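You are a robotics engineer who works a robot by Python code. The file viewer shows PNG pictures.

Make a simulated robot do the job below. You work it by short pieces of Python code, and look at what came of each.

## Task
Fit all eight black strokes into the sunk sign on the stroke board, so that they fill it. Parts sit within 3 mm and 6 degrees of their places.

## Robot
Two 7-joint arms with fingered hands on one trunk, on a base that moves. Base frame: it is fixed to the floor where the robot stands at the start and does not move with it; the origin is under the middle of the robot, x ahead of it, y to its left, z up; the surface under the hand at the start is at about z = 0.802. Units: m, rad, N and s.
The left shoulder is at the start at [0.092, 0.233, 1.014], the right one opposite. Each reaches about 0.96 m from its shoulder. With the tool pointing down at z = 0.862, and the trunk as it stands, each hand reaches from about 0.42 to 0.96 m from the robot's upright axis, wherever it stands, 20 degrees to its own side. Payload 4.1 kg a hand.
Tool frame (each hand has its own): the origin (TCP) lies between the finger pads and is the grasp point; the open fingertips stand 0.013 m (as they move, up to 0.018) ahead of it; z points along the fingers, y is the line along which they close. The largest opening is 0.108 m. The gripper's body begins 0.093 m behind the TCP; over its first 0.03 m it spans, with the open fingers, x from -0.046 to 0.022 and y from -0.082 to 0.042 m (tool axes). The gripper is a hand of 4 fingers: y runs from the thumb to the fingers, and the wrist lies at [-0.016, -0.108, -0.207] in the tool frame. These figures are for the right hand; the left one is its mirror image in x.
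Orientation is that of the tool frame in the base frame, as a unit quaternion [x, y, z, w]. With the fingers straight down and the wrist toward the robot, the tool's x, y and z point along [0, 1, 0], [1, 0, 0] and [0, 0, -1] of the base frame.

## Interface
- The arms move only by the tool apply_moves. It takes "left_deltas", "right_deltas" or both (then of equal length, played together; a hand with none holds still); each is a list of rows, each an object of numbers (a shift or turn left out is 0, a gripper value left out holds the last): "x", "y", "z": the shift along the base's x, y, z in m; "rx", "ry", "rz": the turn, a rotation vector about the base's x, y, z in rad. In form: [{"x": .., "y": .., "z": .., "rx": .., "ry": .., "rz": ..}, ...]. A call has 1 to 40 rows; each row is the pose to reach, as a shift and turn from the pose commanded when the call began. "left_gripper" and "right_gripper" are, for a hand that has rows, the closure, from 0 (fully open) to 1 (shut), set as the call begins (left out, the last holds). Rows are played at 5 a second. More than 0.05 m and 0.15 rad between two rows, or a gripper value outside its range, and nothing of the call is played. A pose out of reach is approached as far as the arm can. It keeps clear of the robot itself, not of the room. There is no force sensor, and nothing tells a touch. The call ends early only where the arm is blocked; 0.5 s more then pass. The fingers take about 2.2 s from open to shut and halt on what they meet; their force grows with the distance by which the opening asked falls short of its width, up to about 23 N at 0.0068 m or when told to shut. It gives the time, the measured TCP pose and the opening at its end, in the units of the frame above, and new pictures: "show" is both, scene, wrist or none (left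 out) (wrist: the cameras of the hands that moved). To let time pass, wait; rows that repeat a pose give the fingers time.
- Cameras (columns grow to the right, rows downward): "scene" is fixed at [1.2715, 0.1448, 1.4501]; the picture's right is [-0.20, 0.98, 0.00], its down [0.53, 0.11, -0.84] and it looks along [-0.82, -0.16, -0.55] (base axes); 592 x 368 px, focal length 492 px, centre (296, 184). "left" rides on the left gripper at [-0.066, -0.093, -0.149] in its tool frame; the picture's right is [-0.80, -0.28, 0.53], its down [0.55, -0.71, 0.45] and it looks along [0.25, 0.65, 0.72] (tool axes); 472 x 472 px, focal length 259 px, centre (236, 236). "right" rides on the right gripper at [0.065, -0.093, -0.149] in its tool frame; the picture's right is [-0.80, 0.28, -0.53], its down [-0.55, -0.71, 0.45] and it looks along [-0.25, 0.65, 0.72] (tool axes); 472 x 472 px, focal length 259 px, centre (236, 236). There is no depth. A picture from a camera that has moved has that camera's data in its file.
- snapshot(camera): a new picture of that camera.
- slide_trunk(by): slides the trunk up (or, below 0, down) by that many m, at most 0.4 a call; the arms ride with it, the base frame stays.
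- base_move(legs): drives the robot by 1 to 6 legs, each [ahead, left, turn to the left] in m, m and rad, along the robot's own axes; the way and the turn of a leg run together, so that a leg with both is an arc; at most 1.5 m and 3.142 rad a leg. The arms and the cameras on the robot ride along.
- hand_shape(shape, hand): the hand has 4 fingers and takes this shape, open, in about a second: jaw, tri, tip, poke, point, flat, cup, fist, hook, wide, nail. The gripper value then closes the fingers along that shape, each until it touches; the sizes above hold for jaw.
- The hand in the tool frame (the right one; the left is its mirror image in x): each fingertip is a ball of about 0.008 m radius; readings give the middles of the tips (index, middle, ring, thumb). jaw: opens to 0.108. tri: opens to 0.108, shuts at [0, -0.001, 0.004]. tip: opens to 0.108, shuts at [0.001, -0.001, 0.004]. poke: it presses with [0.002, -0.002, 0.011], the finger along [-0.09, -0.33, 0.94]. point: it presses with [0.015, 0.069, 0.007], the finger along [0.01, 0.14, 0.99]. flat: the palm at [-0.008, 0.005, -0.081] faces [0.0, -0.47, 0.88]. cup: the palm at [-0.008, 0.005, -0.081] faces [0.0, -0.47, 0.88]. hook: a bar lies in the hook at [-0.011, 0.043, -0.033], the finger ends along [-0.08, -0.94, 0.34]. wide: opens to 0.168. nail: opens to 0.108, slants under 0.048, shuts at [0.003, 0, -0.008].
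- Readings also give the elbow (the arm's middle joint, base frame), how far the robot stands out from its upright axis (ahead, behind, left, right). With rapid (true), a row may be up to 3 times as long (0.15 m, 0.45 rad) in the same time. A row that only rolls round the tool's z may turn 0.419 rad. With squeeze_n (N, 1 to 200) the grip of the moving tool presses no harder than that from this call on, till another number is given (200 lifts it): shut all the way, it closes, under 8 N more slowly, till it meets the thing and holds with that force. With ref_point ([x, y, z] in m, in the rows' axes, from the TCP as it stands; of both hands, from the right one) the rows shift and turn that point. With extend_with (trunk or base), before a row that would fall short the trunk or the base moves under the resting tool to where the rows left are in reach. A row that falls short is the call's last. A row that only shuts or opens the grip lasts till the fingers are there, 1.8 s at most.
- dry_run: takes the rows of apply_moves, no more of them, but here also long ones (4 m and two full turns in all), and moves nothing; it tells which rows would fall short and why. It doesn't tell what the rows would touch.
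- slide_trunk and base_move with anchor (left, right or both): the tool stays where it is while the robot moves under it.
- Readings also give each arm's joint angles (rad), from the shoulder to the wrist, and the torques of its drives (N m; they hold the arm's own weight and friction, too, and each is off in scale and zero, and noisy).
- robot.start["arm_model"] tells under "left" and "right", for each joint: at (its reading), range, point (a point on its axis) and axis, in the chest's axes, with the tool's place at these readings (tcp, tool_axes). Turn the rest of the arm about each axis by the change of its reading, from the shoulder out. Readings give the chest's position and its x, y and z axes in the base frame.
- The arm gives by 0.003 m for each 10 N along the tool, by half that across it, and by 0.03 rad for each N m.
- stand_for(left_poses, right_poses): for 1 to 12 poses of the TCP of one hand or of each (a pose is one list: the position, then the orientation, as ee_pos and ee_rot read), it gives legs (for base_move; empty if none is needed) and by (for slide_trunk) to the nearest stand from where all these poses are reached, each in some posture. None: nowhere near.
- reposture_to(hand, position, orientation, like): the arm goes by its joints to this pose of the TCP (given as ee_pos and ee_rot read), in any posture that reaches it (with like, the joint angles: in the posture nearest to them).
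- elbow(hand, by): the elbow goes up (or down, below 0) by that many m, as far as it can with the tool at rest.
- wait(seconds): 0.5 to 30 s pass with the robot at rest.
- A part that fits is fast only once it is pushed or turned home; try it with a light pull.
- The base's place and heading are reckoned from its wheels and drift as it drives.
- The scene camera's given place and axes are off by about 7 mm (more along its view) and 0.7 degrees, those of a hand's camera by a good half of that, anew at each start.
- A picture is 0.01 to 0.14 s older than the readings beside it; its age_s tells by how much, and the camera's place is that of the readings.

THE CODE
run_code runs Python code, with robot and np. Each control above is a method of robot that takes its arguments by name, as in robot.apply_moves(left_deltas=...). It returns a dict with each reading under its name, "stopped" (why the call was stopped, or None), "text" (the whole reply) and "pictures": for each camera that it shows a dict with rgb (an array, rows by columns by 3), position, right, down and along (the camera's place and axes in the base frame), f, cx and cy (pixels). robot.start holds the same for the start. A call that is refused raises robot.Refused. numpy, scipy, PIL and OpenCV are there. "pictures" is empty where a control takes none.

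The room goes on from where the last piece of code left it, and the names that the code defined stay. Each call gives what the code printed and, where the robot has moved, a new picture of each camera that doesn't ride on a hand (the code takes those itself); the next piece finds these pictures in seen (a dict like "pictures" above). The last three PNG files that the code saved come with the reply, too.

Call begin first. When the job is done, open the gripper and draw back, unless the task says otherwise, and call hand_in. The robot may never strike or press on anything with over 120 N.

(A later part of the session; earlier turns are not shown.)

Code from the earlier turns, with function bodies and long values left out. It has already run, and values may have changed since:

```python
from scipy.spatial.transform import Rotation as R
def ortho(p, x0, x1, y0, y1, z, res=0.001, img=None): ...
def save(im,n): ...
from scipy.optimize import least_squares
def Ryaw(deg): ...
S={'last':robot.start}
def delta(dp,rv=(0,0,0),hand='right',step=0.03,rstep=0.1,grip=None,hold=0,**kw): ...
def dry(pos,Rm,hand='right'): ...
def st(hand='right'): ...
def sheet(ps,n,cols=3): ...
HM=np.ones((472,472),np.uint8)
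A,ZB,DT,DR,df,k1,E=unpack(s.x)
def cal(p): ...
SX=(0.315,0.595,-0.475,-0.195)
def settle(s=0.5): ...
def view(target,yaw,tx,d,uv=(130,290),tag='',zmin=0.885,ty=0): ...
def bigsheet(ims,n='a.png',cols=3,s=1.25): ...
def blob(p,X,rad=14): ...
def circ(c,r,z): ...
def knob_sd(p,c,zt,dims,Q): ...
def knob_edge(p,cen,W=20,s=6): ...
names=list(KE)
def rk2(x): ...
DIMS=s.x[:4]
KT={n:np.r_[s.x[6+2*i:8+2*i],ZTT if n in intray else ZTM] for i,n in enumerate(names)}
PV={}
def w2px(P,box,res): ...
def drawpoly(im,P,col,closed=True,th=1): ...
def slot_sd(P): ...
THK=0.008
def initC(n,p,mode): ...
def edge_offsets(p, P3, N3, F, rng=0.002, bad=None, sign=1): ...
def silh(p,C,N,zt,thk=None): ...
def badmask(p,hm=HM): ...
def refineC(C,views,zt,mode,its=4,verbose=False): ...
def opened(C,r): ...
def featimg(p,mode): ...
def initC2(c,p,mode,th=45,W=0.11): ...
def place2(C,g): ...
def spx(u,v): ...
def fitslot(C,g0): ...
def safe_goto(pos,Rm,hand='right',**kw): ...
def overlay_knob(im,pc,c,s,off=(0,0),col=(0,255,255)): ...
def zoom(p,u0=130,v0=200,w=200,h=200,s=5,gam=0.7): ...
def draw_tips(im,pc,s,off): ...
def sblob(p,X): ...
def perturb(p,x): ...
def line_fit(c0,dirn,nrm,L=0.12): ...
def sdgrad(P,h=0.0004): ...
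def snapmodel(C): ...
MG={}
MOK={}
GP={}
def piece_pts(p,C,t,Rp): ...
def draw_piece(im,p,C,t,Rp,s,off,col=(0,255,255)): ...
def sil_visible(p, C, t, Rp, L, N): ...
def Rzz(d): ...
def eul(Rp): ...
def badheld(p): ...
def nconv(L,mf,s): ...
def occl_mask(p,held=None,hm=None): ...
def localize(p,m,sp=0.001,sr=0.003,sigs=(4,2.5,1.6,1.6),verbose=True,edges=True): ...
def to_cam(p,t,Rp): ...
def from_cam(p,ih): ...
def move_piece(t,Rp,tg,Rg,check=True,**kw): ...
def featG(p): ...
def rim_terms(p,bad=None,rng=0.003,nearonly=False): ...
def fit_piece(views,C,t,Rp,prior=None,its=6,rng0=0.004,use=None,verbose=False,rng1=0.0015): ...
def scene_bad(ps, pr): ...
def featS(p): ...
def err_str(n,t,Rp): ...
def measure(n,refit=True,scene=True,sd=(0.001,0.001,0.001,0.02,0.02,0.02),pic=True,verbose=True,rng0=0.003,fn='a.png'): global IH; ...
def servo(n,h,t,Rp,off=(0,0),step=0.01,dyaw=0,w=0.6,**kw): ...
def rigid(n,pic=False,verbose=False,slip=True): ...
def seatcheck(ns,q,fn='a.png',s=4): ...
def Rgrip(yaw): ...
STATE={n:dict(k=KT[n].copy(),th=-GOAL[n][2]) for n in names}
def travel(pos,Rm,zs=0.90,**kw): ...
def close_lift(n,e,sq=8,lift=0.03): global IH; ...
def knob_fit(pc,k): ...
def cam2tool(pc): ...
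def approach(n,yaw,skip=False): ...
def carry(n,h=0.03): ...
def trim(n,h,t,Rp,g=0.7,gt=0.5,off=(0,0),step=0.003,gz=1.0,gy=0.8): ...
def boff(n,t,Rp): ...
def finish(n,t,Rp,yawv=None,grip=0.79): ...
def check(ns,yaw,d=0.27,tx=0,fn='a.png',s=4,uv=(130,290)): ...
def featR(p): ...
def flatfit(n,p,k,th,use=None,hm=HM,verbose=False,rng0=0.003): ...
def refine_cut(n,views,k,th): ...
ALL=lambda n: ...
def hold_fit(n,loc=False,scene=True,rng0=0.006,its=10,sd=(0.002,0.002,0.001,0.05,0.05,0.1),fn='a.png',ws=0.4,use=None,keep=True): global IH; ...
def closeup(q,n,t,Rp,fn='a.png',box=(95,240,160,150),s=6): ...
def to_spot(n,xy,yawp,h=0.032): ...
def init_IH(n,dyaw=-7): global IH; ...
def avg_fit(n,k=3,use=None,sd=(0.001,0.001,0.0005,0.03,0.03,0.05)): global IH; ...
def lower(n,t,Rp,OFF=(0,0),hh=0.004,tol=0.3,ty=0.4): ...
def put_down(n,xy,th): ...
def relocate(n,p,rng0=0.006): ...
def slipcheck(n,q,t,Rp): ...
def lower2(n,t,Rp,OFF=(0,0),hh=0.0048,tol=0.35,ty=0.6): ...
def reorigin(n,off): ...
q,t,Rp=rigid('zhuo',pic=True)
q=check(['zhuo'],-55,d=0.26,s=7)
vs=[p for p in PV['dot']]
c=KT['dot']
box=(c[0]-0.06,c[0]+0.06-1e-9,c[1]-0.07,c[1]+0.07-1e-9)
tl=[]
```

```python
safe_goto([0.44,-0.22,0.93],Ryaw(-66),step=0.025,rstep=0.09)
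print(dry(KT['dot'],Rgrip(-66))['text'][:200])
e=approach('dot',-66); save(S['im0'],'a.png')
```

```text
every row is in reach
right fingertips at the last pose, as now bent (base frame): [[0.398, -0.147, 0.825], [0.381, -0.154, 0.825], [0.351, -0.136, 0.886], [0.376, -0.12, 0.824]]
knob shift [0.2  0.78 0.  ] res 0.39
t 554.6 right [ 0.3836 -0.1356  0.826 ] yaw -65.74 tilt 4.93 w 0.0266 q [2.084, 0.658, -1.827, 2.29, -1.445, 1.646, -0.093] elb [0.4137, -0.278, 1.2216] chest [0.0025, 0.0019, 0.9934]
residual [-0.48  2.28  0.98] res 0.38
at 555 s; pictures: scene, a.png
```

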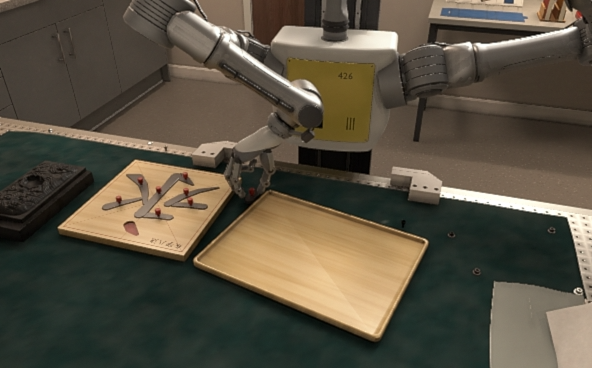

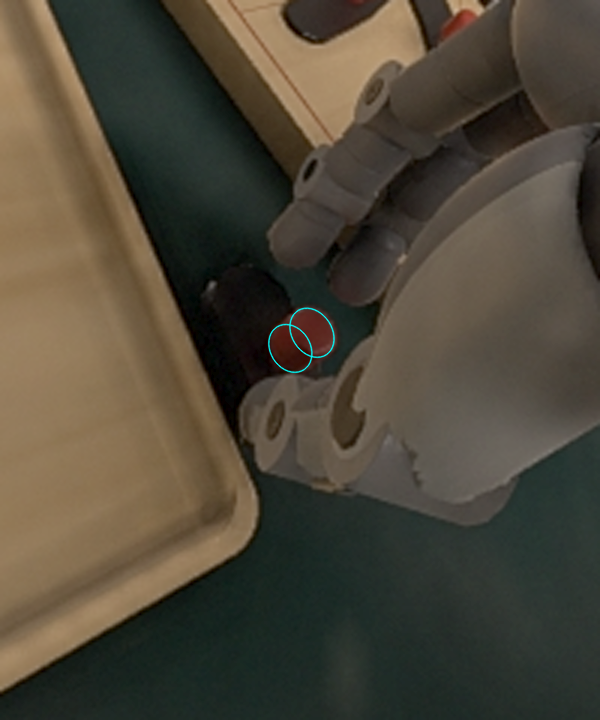

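```python
close_lift('dot',e); init_IH('dot',-4)
put_down('dot',np.array([0.50,-0.03]),65)
vs=[cal(view(STATE['dot']['k']-[0,0,0.02],y,tx,0.25,tag='dot2')) for y,tx in [(-100,0),(-55,12),(-15,0)]]
offs=[]
for p in vs:
    t,Rp=relocate('dot',p); offs.append(Rp[:2,:2].T@(STATE['dot']['k'][:2]-t[:2])*1000)
im=zoom(p,80,240,100,100,6); draw_piece(im,p,MG['dot'],t,Rp,6,(80,240)); save(im,'a.png')
```

```text
t 560.1 right [ 0.3824 -0.1346  0.8582] yaw -65.74 tilt 4.93 w 0.0027 q [2.133, 0.707, -1.784, 2.283, -1.384, 1.681, -0.154] elb [0.3991, -0.2929, 1.2431] chest [0.0025, 0.0018, 0.9934]
[[0.0098, 0.005, 0.0041], [-0.0098, 0.0091, 0.0043], [-0.0262, -0.0047, -0.0701], [0.0012, -0.0116, 0.0029]]
  fit n [74] mad 0.05 mm grow [-0.05] sd mm [0.25 0.19 0.28] deg [1.01 1.07 0.79]
  wrist: bottom off mm [-54.59 316.34]  height 2.73  eul [ 0.8  -0.36 64.66]
  change mm [ 0.43  0.75 -0.11] deg [ 0.51  0.31 -0.29]  knob in tool [-0.3 -0.   2.9] up [-0.0109  0.0652 -0.9978] yaw rel 183.07
t 569.7 right [ 0.5019 -0.0287  0.8331] yaw -118.49 tilt 3.62 w 0.0018 q [2.021, 0.424, -1.979, 1.414, -0.894, 1.765, -0.005] elb [0.4383, -0.2027, 1.1807] chest [0.0037, 0.0015, 0.9938]
{'k': array([ 0.5007, -0.0279,  0.8337]), 'th': np.float64(64.59189757714307)}
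t 576.1 right [ 0.4417 -0.0221  0.8994] yaw -100.33 tilt 0.16 w 0.0171 q [2.225, 0.506, -1.911, 1.702, -0.927, 1.695, -0.099] elb [0.398, -0.2107, 1.2559] chest [0.0039, 0.0014, 0.9941]
t 579.3 right [ 0.4662 -0.08    0.8944] yaw -54.62 tilt 12.24 w 0.0171 q [2.149, 0.855, -1.787, 1.991, -1.342, 1.478, -0.764] elb [0.3768, -0.3437, 1.2482] chest [0.0027, 0.0, 0.9936]
t 582.1 right [ 0.4903 -0.0855  0.8982] yaw -14.95 tilt 0.23 w 0.0171 q [2.182, 0.927, -1.77, 2.149, -1.695, 1.319, -1.223] elb [0.3595, -0.3669, 1.2618] chest [0.0025, -0.0001, 0.9931]
  fit n [115] mad 0.07 mm grow [0.11] sd mm [0.08 0.11 0.1 ] deg [0.01 0.01 0.24]
  model origin [ 0.4999 -0.0285  0.8177] knob-origin (piece frame) [-0.95  0.07] th 63.55100473960946
  fit n [178] mad 0.05 mm grow [0.13] sd mm [0.07 0.09 0.1 ] deg [0.01 0.01 0.2 ]
  model origin [ 0.5001 -0.029   0.8177] knob-origin (piece frame) [-0.63  0.14] th 63.599701615934336
  fit n [170] mad 0.04 mm grow [0.15] sd mm [0.08 0.09 0.1 ] deg [0.01 0.01 0.23]
  model origin [ 0.4996 -0.0284  0.8177] knob-origin (piece frame) [-0.31  0.18] th 63.744646731921755
at 582 s; pictures: scene, b.png, a.png
```

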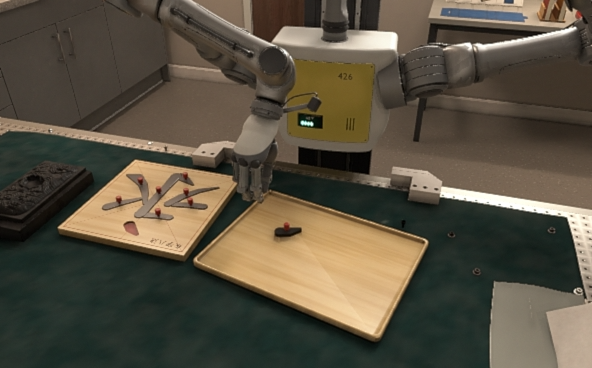

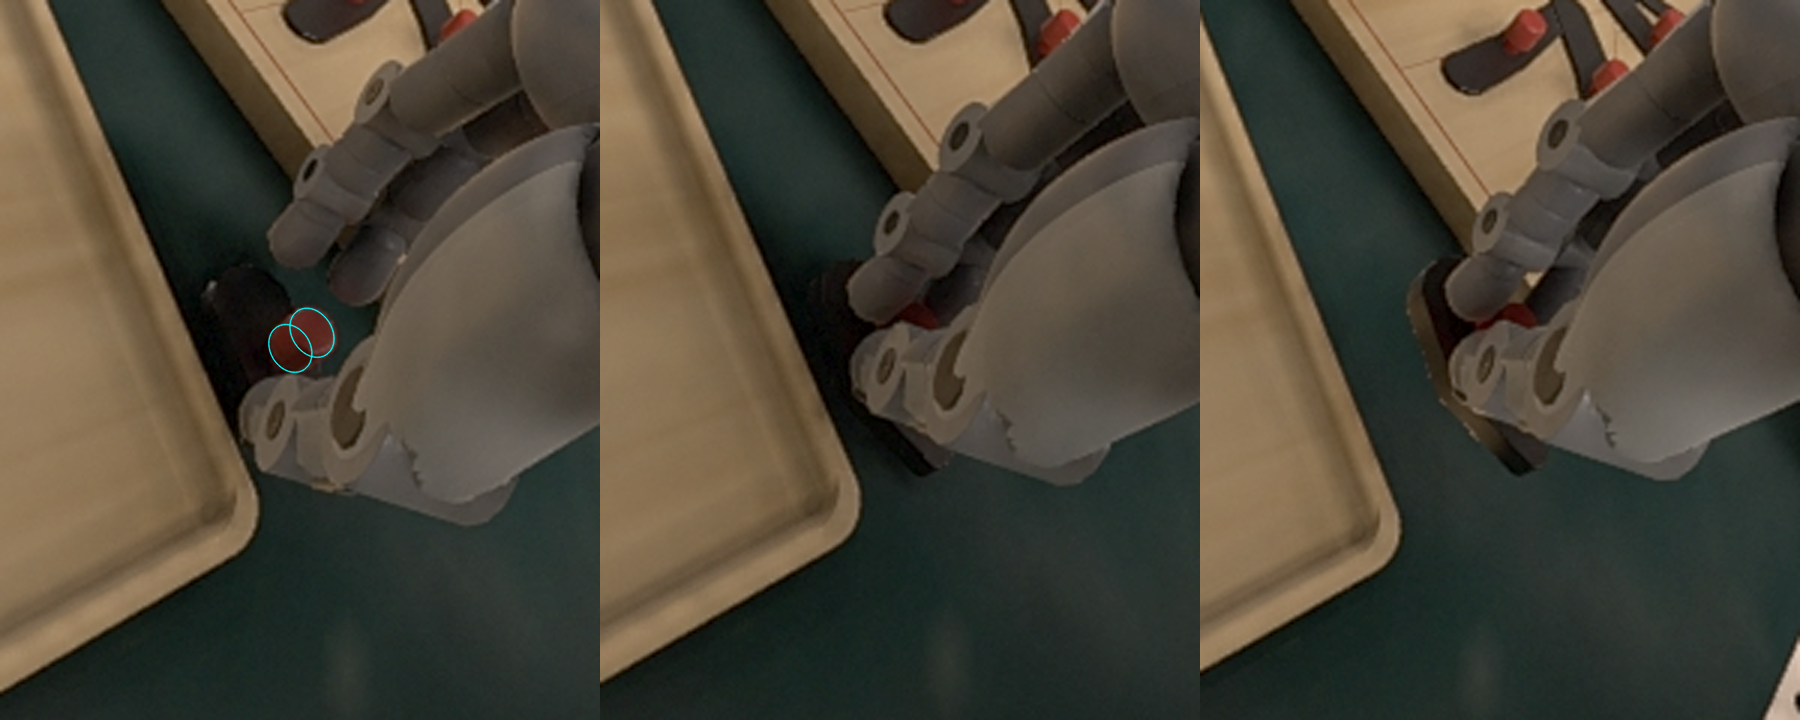

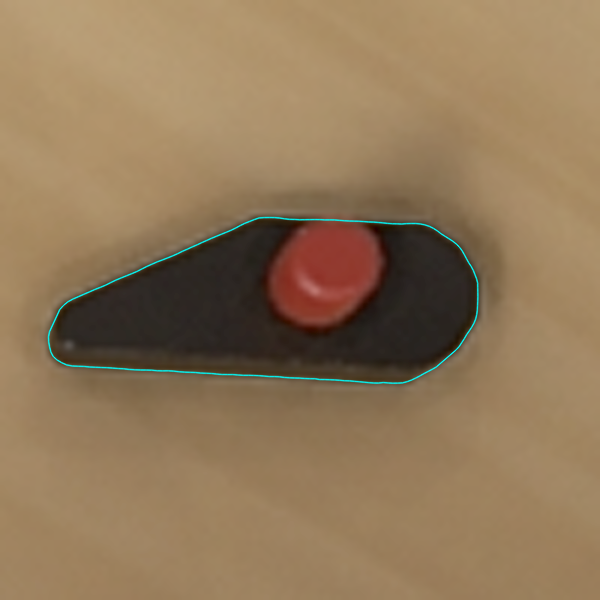

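```python
reorigin('dot',np.mean(offs,0))
e=approach('dot',-24)
assert np.linalg.norm(e)<0.003
close_lift('dot',e); init_IH('dot',-5)
to_spot('dot',(0.565,-0.275),35)
q,t,Rp=hold_fit('dot',loc=True,rng0=0.008,its=12,sd=(0.001,0.001,0.0005,0.04,0.04,0.2),fn='c.png')
q,t,Rp=avg_fit('dot')
move_piece(t,Rp,np.r_[GP['dot'],ZB+0.028+THK],np.eye(3),step=0.015,rstep=0.06); settle(); st(); q,t,Rp=rigid('dot',verbose=True)
q,t,Rp=lower2('dot',t,Rp,hh=0.003); closeup(q,'dot',t,Rp,box=(150,240,130,120),s=7)
```

```text
knob shift [-0.05  0.05  0.  ] res 0.32
t 587.6 right [ 0.4993 -0.0286  0.8322] yaw -23.76 tilt 4.84 w 0.0292 q [2.119, 0.623, -1.808, 2.065, -1.801, 1.396, -0.838] elb [0.4096, -0.2632, 1.2323] chest [0.0035, 0.0026, 0.9919]
residual [0.39 0.91 1.9 ] res 0.5
t 593.4 right [ 0.4993 -0.0276  0.8645] yaw -23.61 tilt 4.77 w 0.0042 q [2.162, 0.667, -1.777, 2.054, -1.742, 1.41, -0.908] elb [0.3963, -0.2769, 1.2495] chest [0.0035, 0.0026, 0.9919]
[[0.0092, 0.0049, 0.0035], [-0.0099, 0.0087, 0.0043], [-0.0262, -0.0029, -0.0714], [0.0011, -0.011, 0.0032]]
t 600.3 right [ 0.565  -0.2743  0.875 ] yaw -47.18 tilt 3.78 w 0.0045 q [2.114, 1.166, -2.004, 1.991, -1.778, 1.436, -1.154] elb [0.3261, -0.4526, 1.2302] chest [0.0023, 0.001, 0.9928]
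  fit n [67] mad 0.05 mm grow [0.05] sd mm [0.22 0.43 0.48] deg [1.87 1.7  0.68]
  wrist: bottom off mm [ 8.43 70.02]  height 33.27  eul [ 1.23  1.33 30.85]
  fit n [68, 60] mad 0.08 mm grow [0.06 0.25] sd mm [0.21 0.36 0.43] deg [1.55 1.65 0.64]
  both:  bottom off mm [ 8.4  69.65]  height 33.07  eul [ 0.63  2.17 30.62]
  change mm [-1.2  -0.45 -0.19] deg [-0.52  2.05 -4.52]  knob in tool [-1.2  0.5  3. ] up [ 0.0118  0.079  -0.9968] yaw rel 77.82
  change mm [-0.02 -0.19 -0.18] deg [-0.45  0.72 -0.34]  knob in tool [-1.2  0.7  3.2] up [ 0.0262  0.082  -0.9963] yaw rel 77.48
  change mm [-0.02 -0.2  -0.18] deg [-0.47  0.75 -0.33]  knob in tool [-1.2  0.7  3.2] up [ 0.0268  0.0821 -0.9963] yaw rel 77.49
  change mm [-0.01 -0.19 -0.18] deg [-0.47  0.74 -0.33]  knob in tool [-1.2  0.7  3.2] up [ 0.0267  0.082  -0.9963] yaw rel 77.48
t 605.9 right [ 0.5558 -0.3449  0.8691] yaw -77.59 tilt 4.67 w 0.004 q [2.08, 1.196, -2.066, 1.887, -1.682, 1.613, -0.838] elb [0.3235, -0.4667, 1.2179] chest [0.0029, 0.0012, 0.9943]
  loc [-0.91 -0.27  0.86] mm [ 0.  -1.1 -0.3] mrad n 18629 rms 0.0190 corr 0.98 sd [0.08 0.11 0.12 0.46 0.38 0.18]
  rigid: bottom off mm [-0.53  0.32]  height 27.67  eul [ 0.26  0.06 -0.06]
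  rigid: bottom off mm [-0.53  0.32]  height 27.67  eul [ 0.26  0.06 -0.06]
  far-edge offsets ['-', '-', '0.01(28)', '-']
  rigid: bottom off mm [ 0.58 -0.4 ]  height 10.12  eul [ 0.29  0.04 -0.05]
  far-edge offsets ['-', '-', '0.09(28)', '-']
  rigid: bottom off mm [-0.31  0.12]  height 3.05  eul [ 0.28  0.06 -0.06]
  far-edge offsets ['-', '-', '0.07(24)', '-']
t 610.0 right [ 0.5549 -0.3456  0.8449] yaw -77.59 tilt 4.62 w 0.004 q [2.033, 1.178, -2.072, 1.894, -1.71, 1.585, -0.796] elb [0.3348, -0.4638, 1.2042] chest [0.0029, 0.0012, 0.9943]
at 610 s; pictures: scene, b.png, c.png, a.png
```

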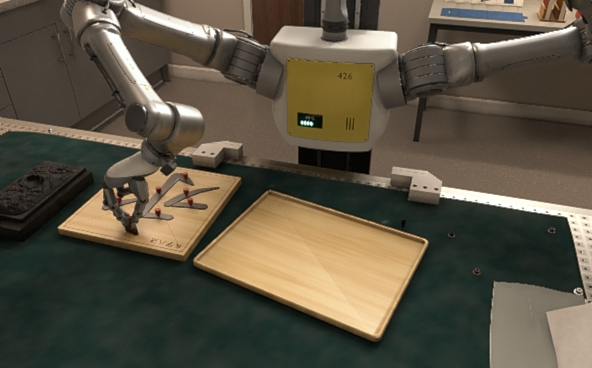

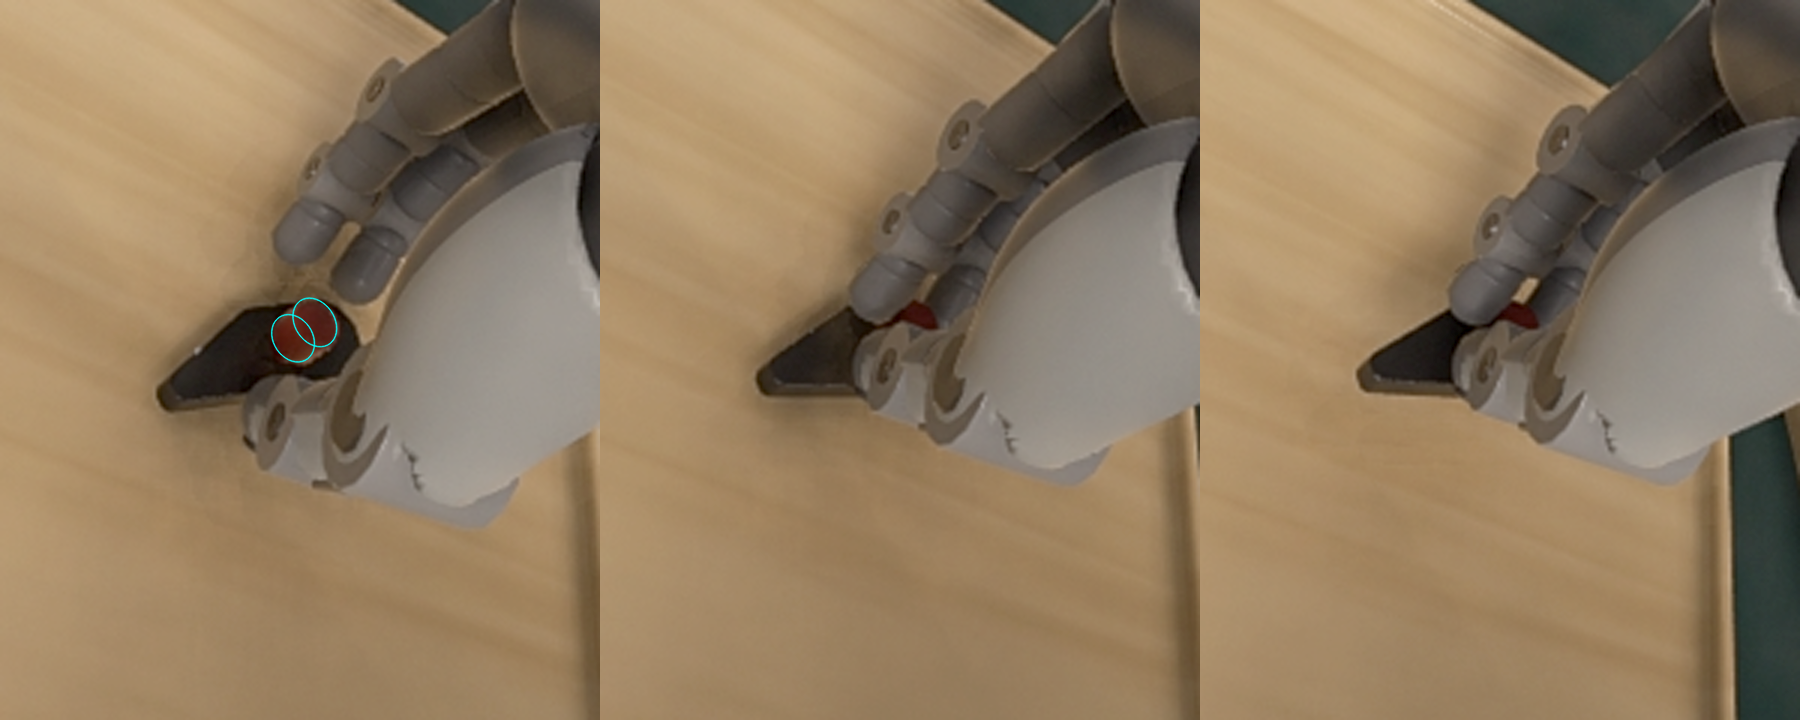

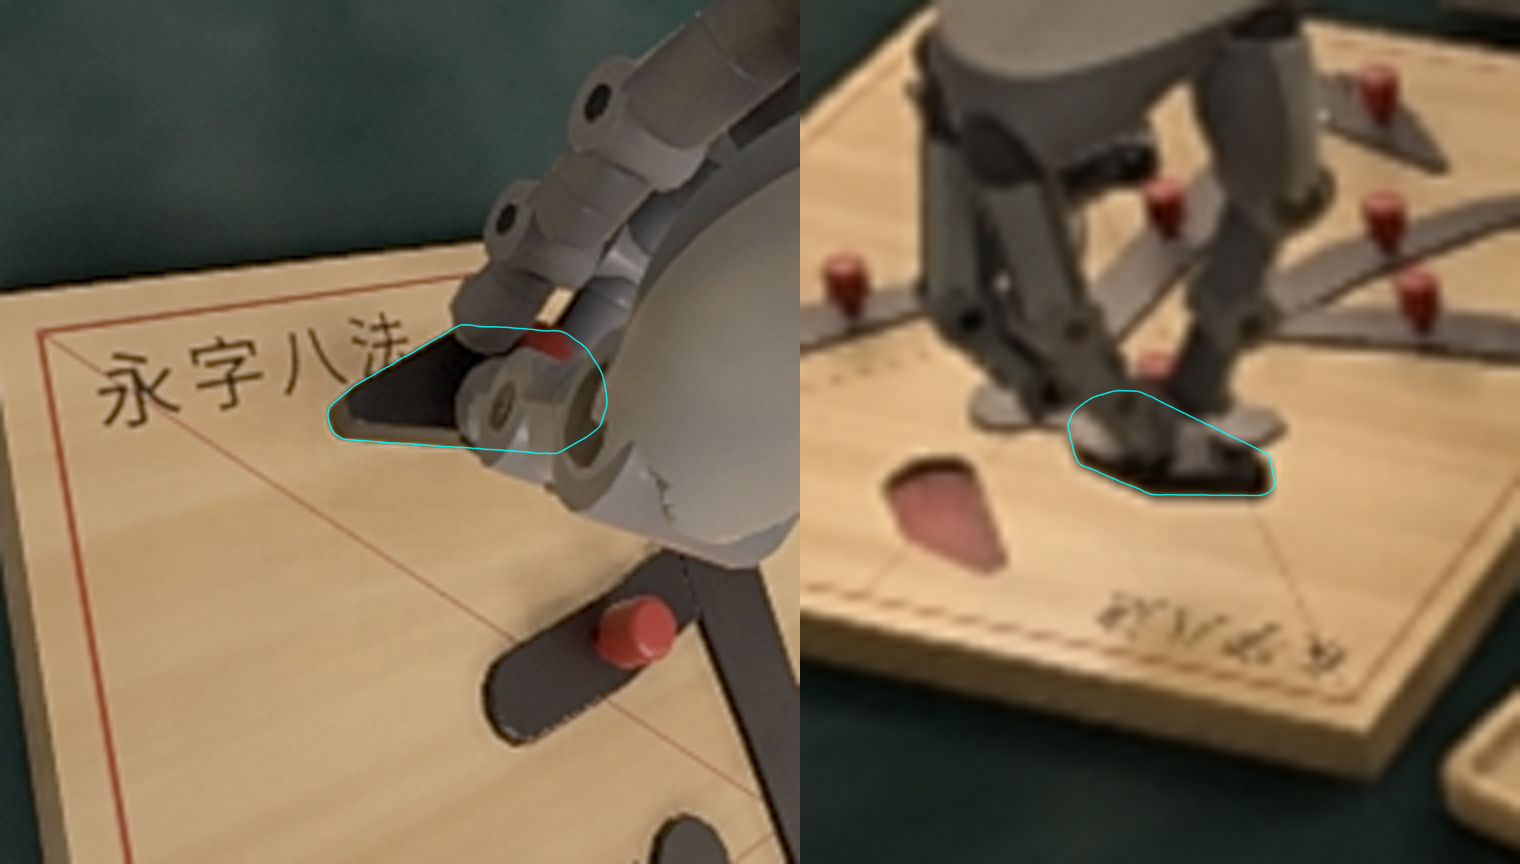

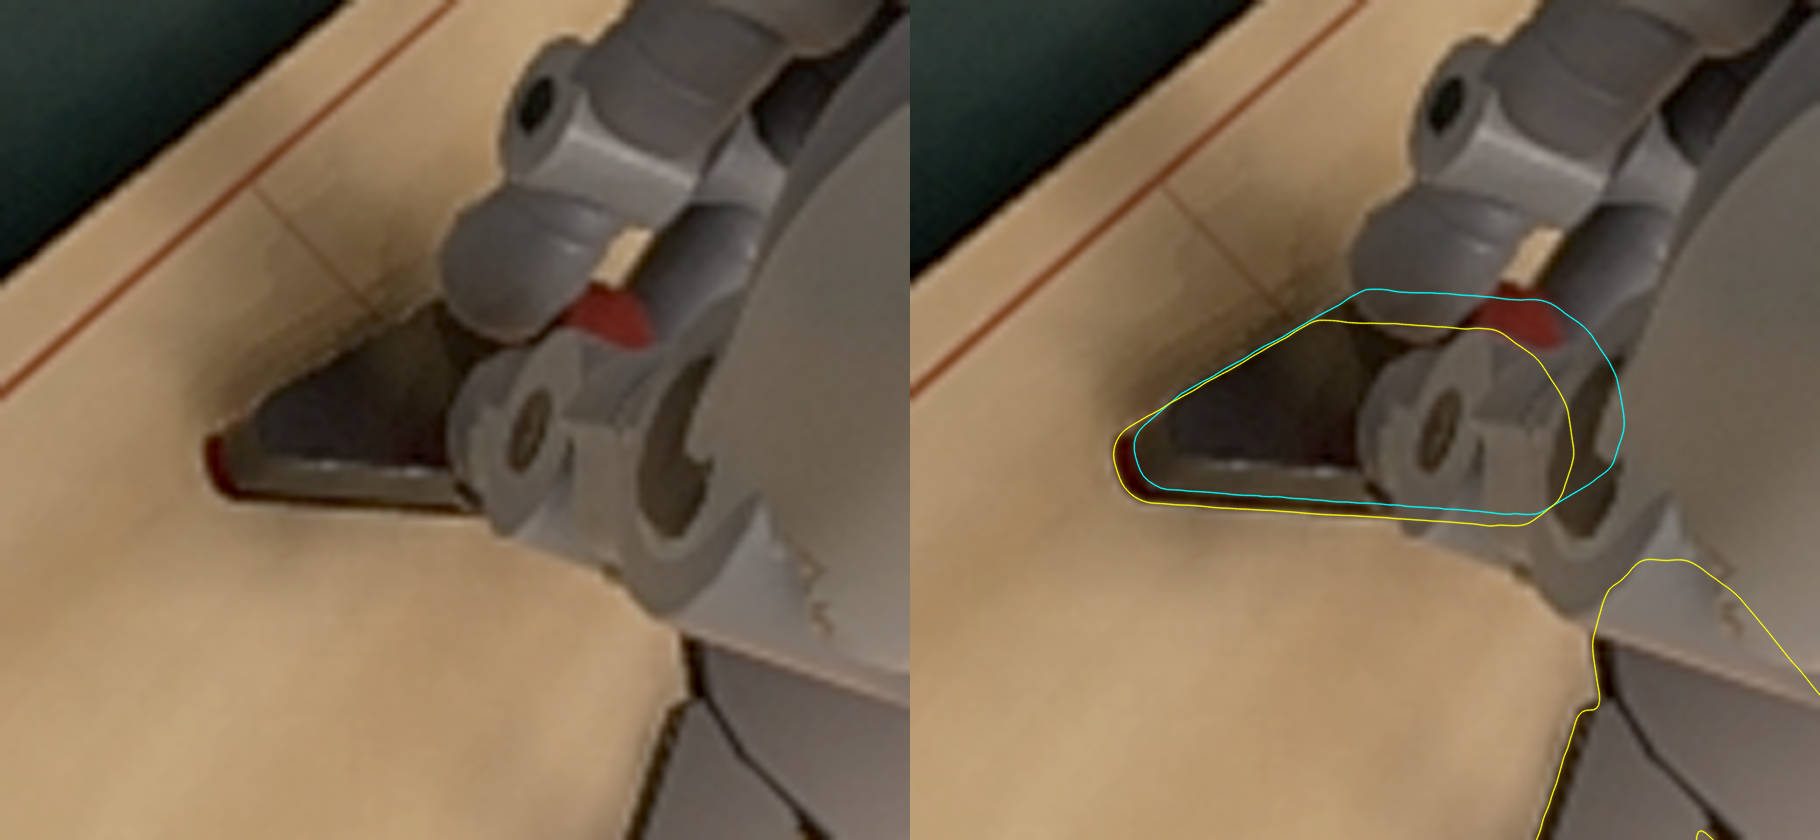

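```python
delta([0.0002,0,-0.0055],step=0.0012); settle(); q,t,Rp=rigid('dot'); closeup(q,'dot',t,Rp,'b.png',box=(150,240,130,120),s=7)
```

```text
rigid: bottom off mm [ 0.31 -0.  ]  height -2.50  eul [ 0.25  0.07 -0.05]
  far-edge offsets ['-', '-', '0.22(22)', '-']
at 612 s; pictures: scene, b.png
```

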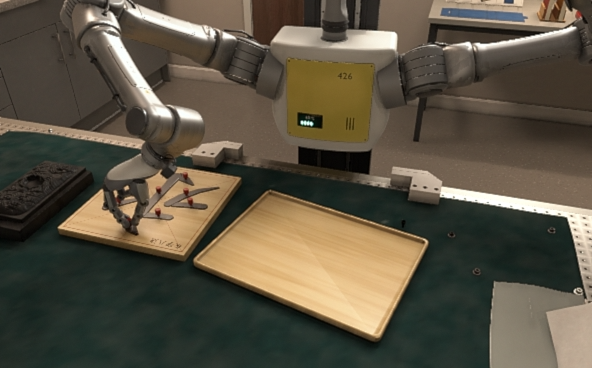

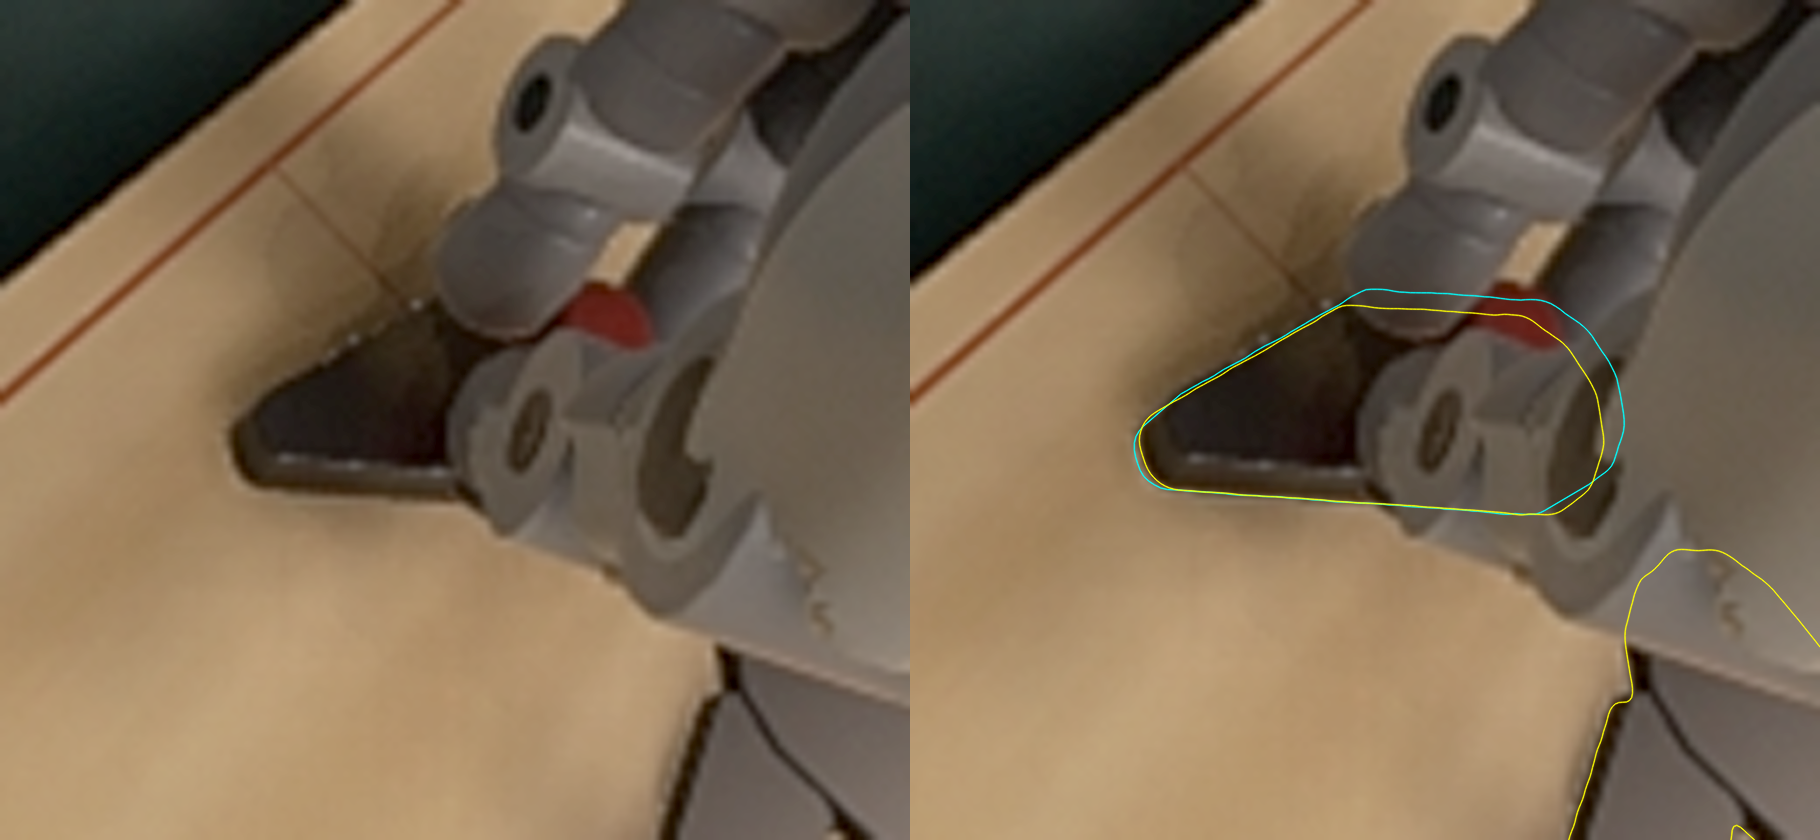

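```python
finish('dot',t,Rp)
FV=[]
for tgt,y,tx,d,uv in [([0.50,-0.34,0.82],-75,0,0.31,(130,290)),([0.45,-0.34,0.82],-60,18,0.35,(125,250)),([0.45,-0.34,0.82],-110,0,0.33,(120,260)),([0.45,-0.34,0.82],-90,0,0.33,(130,170)),([0.46,-0.34,0.82],-30,0,0.33,(120,300))]:
    try: p=view(tgt,y,tx,d,uv=uv,tag='fin')
    except AssertionError as ex: print('skip',ex); p=None
    if p: p=cal(p); FV.append(localize(p,occl_mask(p,hm=HM)))
bigsheet(FV,'a.png',3,1.3)
```

```text
rigid: bottom off mm [-0.3   0.03]  height -4.95  eul [ 0.24  0.05 -0.04]
  far-edge offsets ['-', '-', '0.52(28)', '-']
t 621.1 right [ 0.4429 -0.3401  0.961 ] yaw -74.94 tilt 0.67 w 0.0169 q [2.328, 1.449, -1.998, 2.143, -1.518, 1.81, -0.915] elb [0.2275, -0.515, 1.2376] chest [0.0043, 0.0014, 0.9928]
  loc [-0.5  -0.67  0.32] mm [-0.1 -3.2 -0.8] mrad n 26688 rms 0.0098 corr 0.99 sd [0.15 0.15 0.08 0.44 0.44 0.2 ]
t 623.4 right [ 0.3698 -0.3741  0.9947] yaw -60.29 tilt 18.13 w 0.0169 q [2.4, 1.861, -1.897, 2.147, -1.365, 1.847, -1.45] elb [0.1153, -0.5878, 1.161] chest [0.0039, 0.001, 0.9928]
  loc [-0.87  0.76 -0.11] mm [-0.8 -0.1  0.8] mrad n 33093 rms 0.0088 corr 0.99 sd [0.16 0.16 0.05 0.41 0.42 0.13]
t 626.6 right [ 0.3869 -0.268   0.9706] yaw -110.04 tilt 0.36 w 0.0169 q [2.361, 1.223, -2.054, 2.11, -1.066, 1.869, -0.194] elb [0.2769, -0.4549, 1.2758] chest [0.0021, 0.0017, 0.9944]
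  loc [-0.59  1.32  0.06] mm [-1.9 -1.1  1.1] mrad n 31559 rms 0.0114 corr 0.99 sd [0.11 0.12 0.08 0.34 0.29 0.16]
t 628.7 right [ 0.3184 -0.2225  0.9167] yaw -89.89 tilt 0.26 w 0.0169 q [2.353, 1.059, -1.976, 2.419, -1.105, 1.639, -0.094] elb [0.3041, -0.3995, 1.2926] chest [0.0023, 0.0006, 0.9935]
  loc [-0.31  0.17 -0.25] mm [ 0.9 -0.2  0.7] mrad n 30992 rms 0.0162 corr 0.97 sd [0.07 0.06 0.09 0.25 0.2  0.14]
t 633.0 right [ 0.4224 -0.3845  0.9831] yaw -30.00 tilt 0.16 w 0.0169 q [2.354, 1.902, -1.852, 2.248, -1.649, 1.569, -1.901] elb [0.1014, -0.5913, 1.1486] chest [0.001, -0.001, 0.9928]
  loc [ 0.82 -0.33  1.06] mm [-0.1  0.9  0.3] mrad n 30736 rms 0.0095 corr 0.99 sd [0.14 0.15 0.07 0.4  0.38 0.2 ]
at 633 s; pictures: scene, a.png
```

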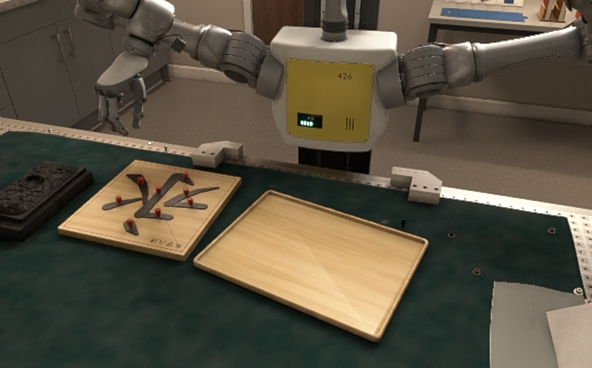

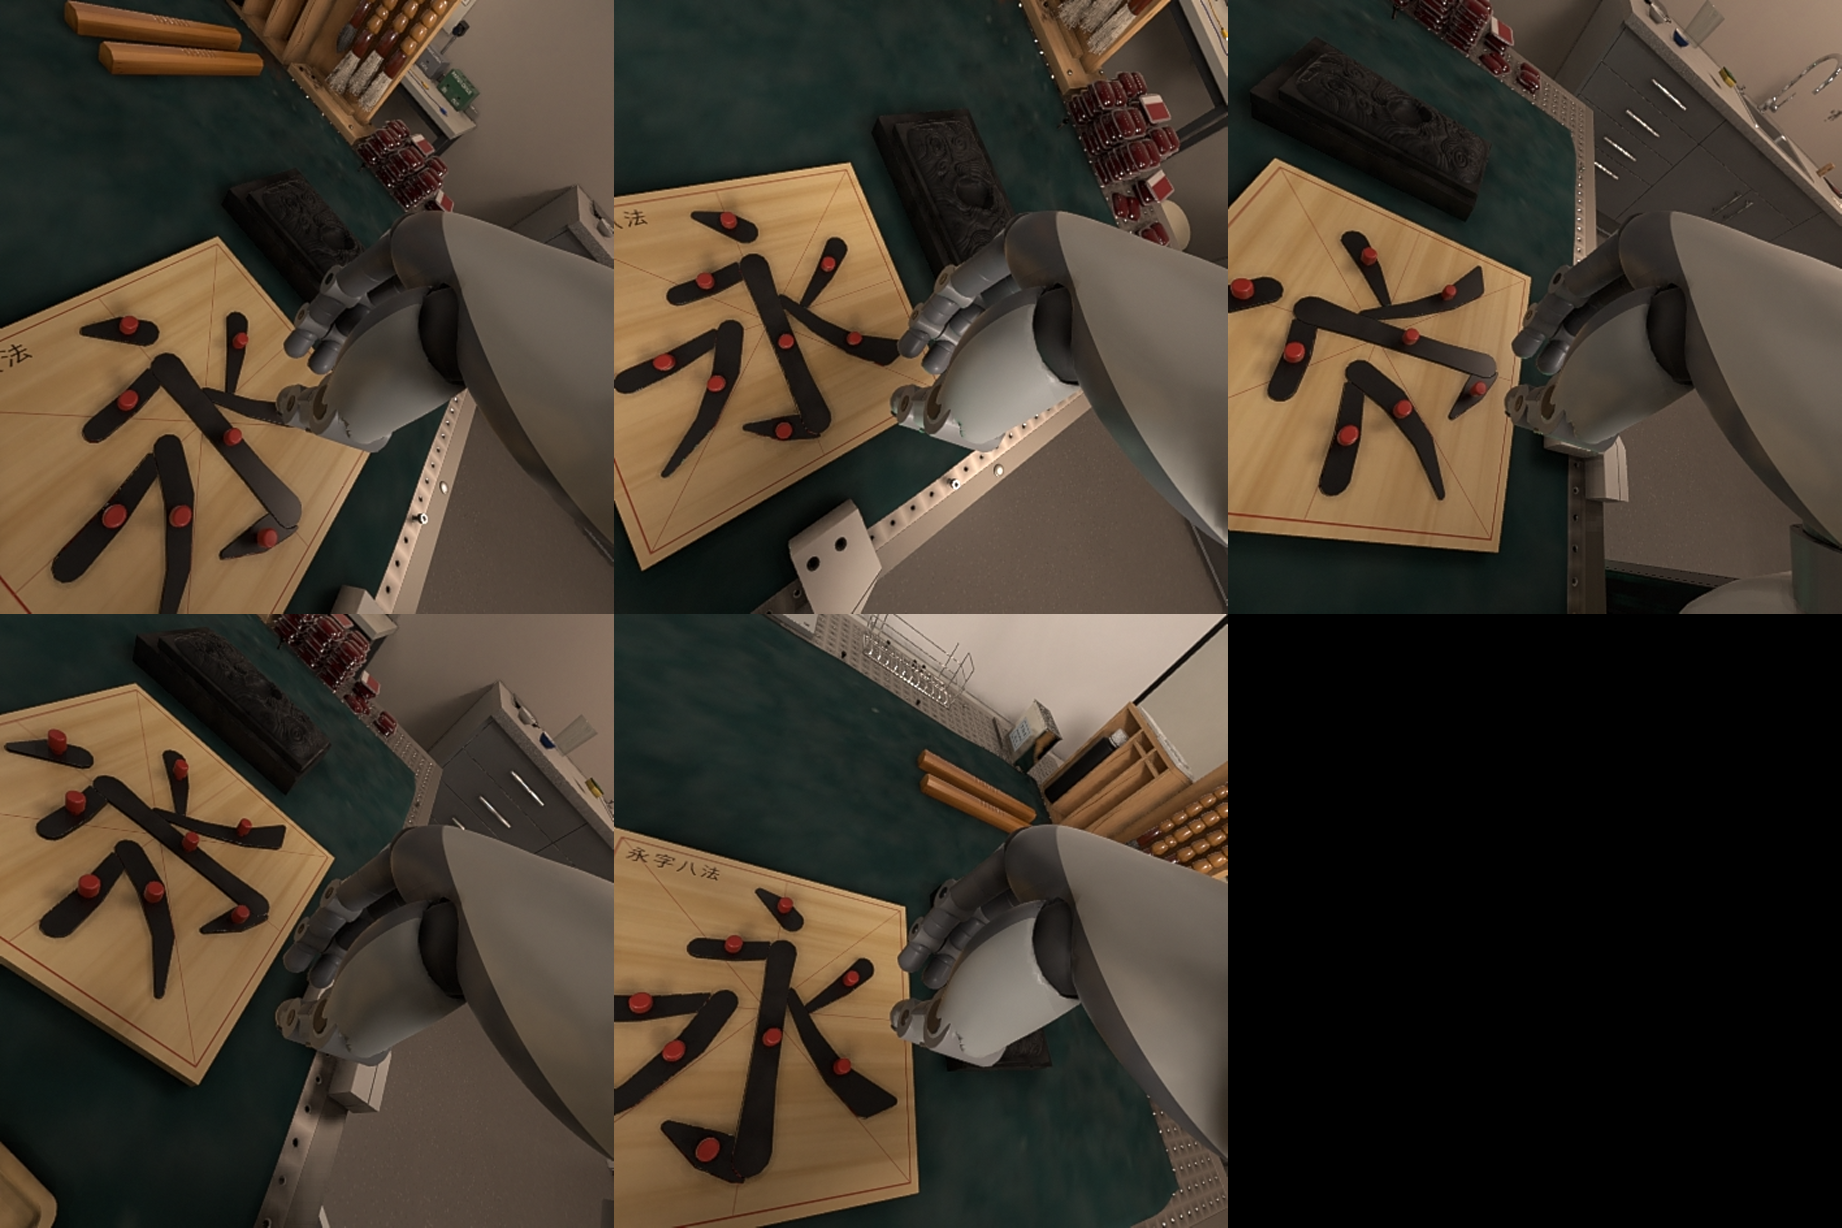

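```python
for n in names:
    X=np.r_[GP[n],ZB+0.013]; o=[(p,blob(p,X,8)) for p in FV]; o=[(p,knob_edge(p,b[0],W=16)) for p,b in o if b is not None]
    k=np.r_[GP[n],ZB+0.019]
    f=lambda x:np.concatenate([(knob_sd(p,k[:2]+x[:2]/1000,k[2]+x[2]/1000,DIMS,Q)-x[3])/0.4 for p,Q in o])
    x=least_squares(f,np.zeros(4),loss='soft_l1',jac=lambda x:np.stack([(f(x+d)-f(x-d))/0.1 for d in np.eye(4)*0.05],1)).x
    # top face from the far edges in all views
    t0=np.r_[GP[n],ZB+0.003]; t,Rp=t0.copy(),np.eye(3)
    for it in range(4):
        Js=[];es=[]
        for p in FV:
            L,N,fc=piece_pts(p,MG[n],t,Rp); P=L@Rp.T+t; Nw=N@Rp.T; off,g=edge_offsets(p,P,Nw,featR(p),0.002,badmask(p))
            d=P-p['position']; ok=(~fc)&MOK[n]&(g>3)&((d[:,:2]*Nw[:,:2]).sum(1)>0.25*np.abs(d[:,2]))
            m=np.cross(np.cross(Rp[:,2],Nw),d); m/=(m*Nw).sum(1,keepdims=True); Js.append(np.c_[m,np.cross(P-t,m)][ok]); es.append(off[ok])
        J=np.vstack(Js); e_=np.concatenate(es); w=1/(1+(e_/0.0004)**2)/0.0004**2; pr=1/np.array([0.001,0.001,0.005,0.1,0.1,0.1])**2
        dx=np.linalg.solve(J.T@(J*w[:,None])+np.diag(pr),J.T@(e_*w)+pr*np.r_[t0-t,-R.from_matrix(Rp).as_rotvec()]); t=t+dx[:3]; Rp=R.from_rotvec(dx[3:]).as_matrix()@Rp
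    print('%5s views %d knob dxy %s mm, top %.1f mm over board | face dxy %s, %.1f mm over board, eul %s'%(n,len(o),np.round(x[:2],1),19+x[2],np.round((t-t0)[:2]*1000,1),(t[2]-ZB)*1000,np.round(eul(Rp),1)))
st2=np.array([ortho(p,*SX,ZB+0.003,0.0003).astype(np.float32) for p in FV]); m2=np.array([ortho(p,*SX,ZB+0.003,0.0003,img=np.pad(HM[2:-2,2:-2],2))>0 for p in FV])
mm=(st2*m2[...,None]).sum(0)/np.maximum(m2.sum(0),1)[...,None]; save((255*np.clip(mm/255,0,1)**0.65).astype(np.uint8),'a.png')
```

```text
dot views 5 knob dxy [-0.7 -0.3] mm, top 18.7 mm over board | face dxy [-0.5 -0.3], 2.3 mm over board, eul [-0.9 -0.8 -0.1]
   le views 5 knob dxy [ 0.5 -0.5] mm, top 18.8 mm over board | face dxy [ 0.3 -0.4], 2.4 mm over board, eul [-0.  -1.9 -0.3]
  lue views 5 knob dxy [-0.   0.2] mm, top 20.5 mm over board | face dxy [ 0.2 -0.1], 2.9 mm over board, eul [ 0.9 -0.1 -0.1]
   na views 4 knob dxy [-0.6 -1. ] mm, top 18.2 mm over board | face dxy [ 0.1 -0.3], 2.5 mm over board, eul [0.2 0.1 0.4]
 hook views 5 knob dxy [ 0.3 -0.5] mm, top 18.4 mm over board | face dxy [-0.2  0.2], 3.7 mm over board, eul [ 0.9 -0.5  0.7]
 zhuo views 5 knob dxy [0.3 0.2] mm, top 18.9 mm over board | face dxy [-0.2  0.7], 2.4 mm over board, eul [ 0.6 -0.6  0.2]
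   nu views 5 knob dxy [-0.3 -1.7] mm, top 18.8 mm over board | face dxy [-0.1 -0.4], 2.7 mm over board, eul [ 1.4 -0.1  0.2]
   ce views 5 knob dxy [ 0.2 -0.9] mm, top 19.6 mm over board | face dxy [0.5 0.2], 0.5 mm over board, eul [-0.1  0.2 -0.2]
at 633 s; pictures: a.png
```

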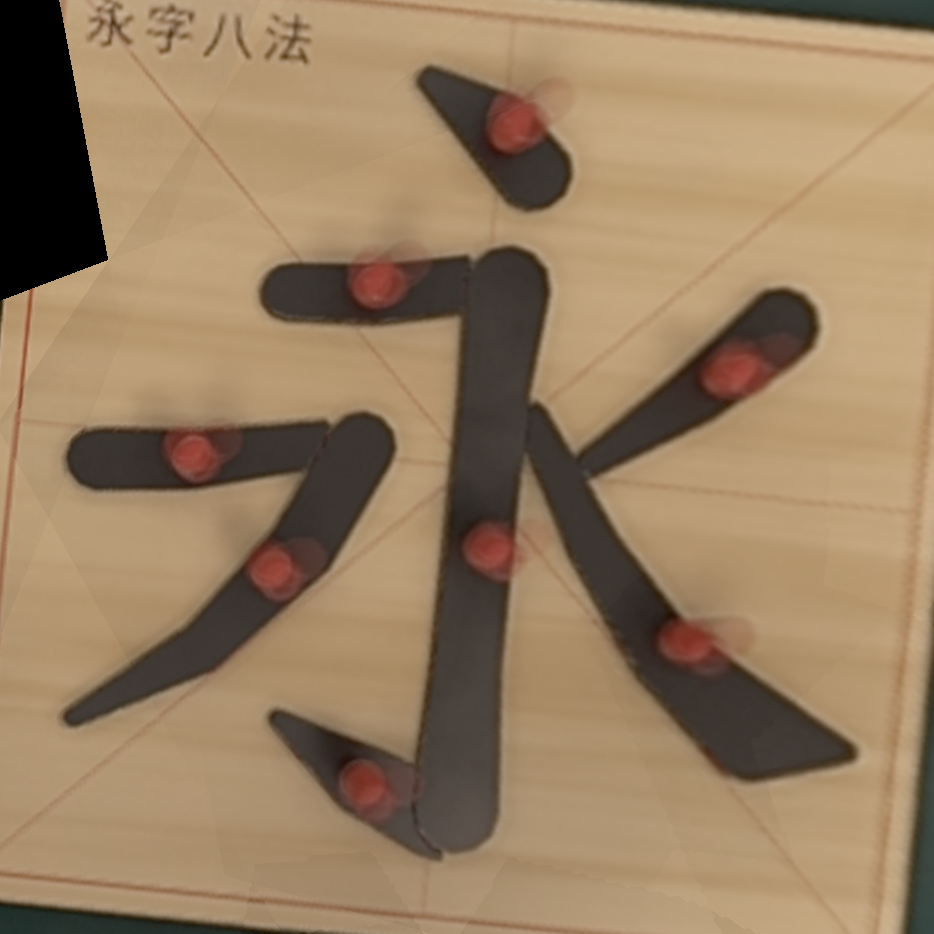

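```python
r = delta([0,0,0.09])
r = delta([0,0,0],grip=0.0,hold=5)
print(r['text'] if isinstance(r,dict) and 'text' in r else r)
from PIL import Image
p = robot.snapshot(camera='scene')['pictures']['scene']
Image.fromarray(np.asarray(p['rgb']).astype('uint8')).resize((1184,736),Image.LANCZOS).save('final_scene.png')
q = robot.snapshot(camera='right')['pictures']['right']
Image.fromarray(np.asarray(q['rgb']).astype('uint8')).resize((944,944),Image.LANCZOS).save('final_right.png')
```

```text
time_s: 637.3
left_ee_pos: [0.4213, 0.5796, 1.1016]
left_ee_rot: [0.381, 0.924, -0.001, 0.0]
left_gripper_width: 0.1076
left_shape: jaw
left_fingertips: [[-0.0086, 0.0616, 0.0044], [0.0097, 0.062, 0.0032], [0.0279, 0.0624, -0.0004], [0.0072, -0.0612, 0.0017]]
left_joint angles: [2.182, 2.049, -1.548, 2.107, 1.477, -1.801, 1.15]
left_joint torques: [5.61, -11.33, 7.9, -3.8, -1.64, 0.5, -0.42]
left_elbow: [0.0596, 0.599, 1.1184]
right_ee_pos: [0.423, -0.3834, 1.0725]
right_ee_rot: [0.866, 0.5, -0.002, 0.001]
right_gripper_width: 0.1054
right_shape: tri
right_fingertips: [[0.009, 0.0608, 0.0037], [-0.0099, 0.0615, 0.0046], [-0.026, -0.0082, -0.0591], [-0.0071, -0.061, 0.0018]]
right_joint angles: [2.421, 1.836, -1.71, 2.07, -1.531, 1.731, -2.016]
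right_joint torques: [7.97, -9.31, 7.64, -5.61, 0.04, -0.25, 0.2]
right_elbow: [0.1181, -0.5827, 1.1716]
right joints allow a turn about the tool's z of: [1.571, -0.698]
trunk travel left (down, up): [-0.5, 0.44]
robot x, y, heading: [0.0, 0.0003, 0.005]
stands out: [0.493, 0.289, 0.68, 0.663]
chest position: [0.001, -0.001, 0.9928]
chest axes: [[1.0, 0.0, -0.0019], [0.0, 1.0, -0.0003], [0.0019, 0.0003, 1.0]]
at 637 s; pictures: scene, final_scene.png, final_right.png
```

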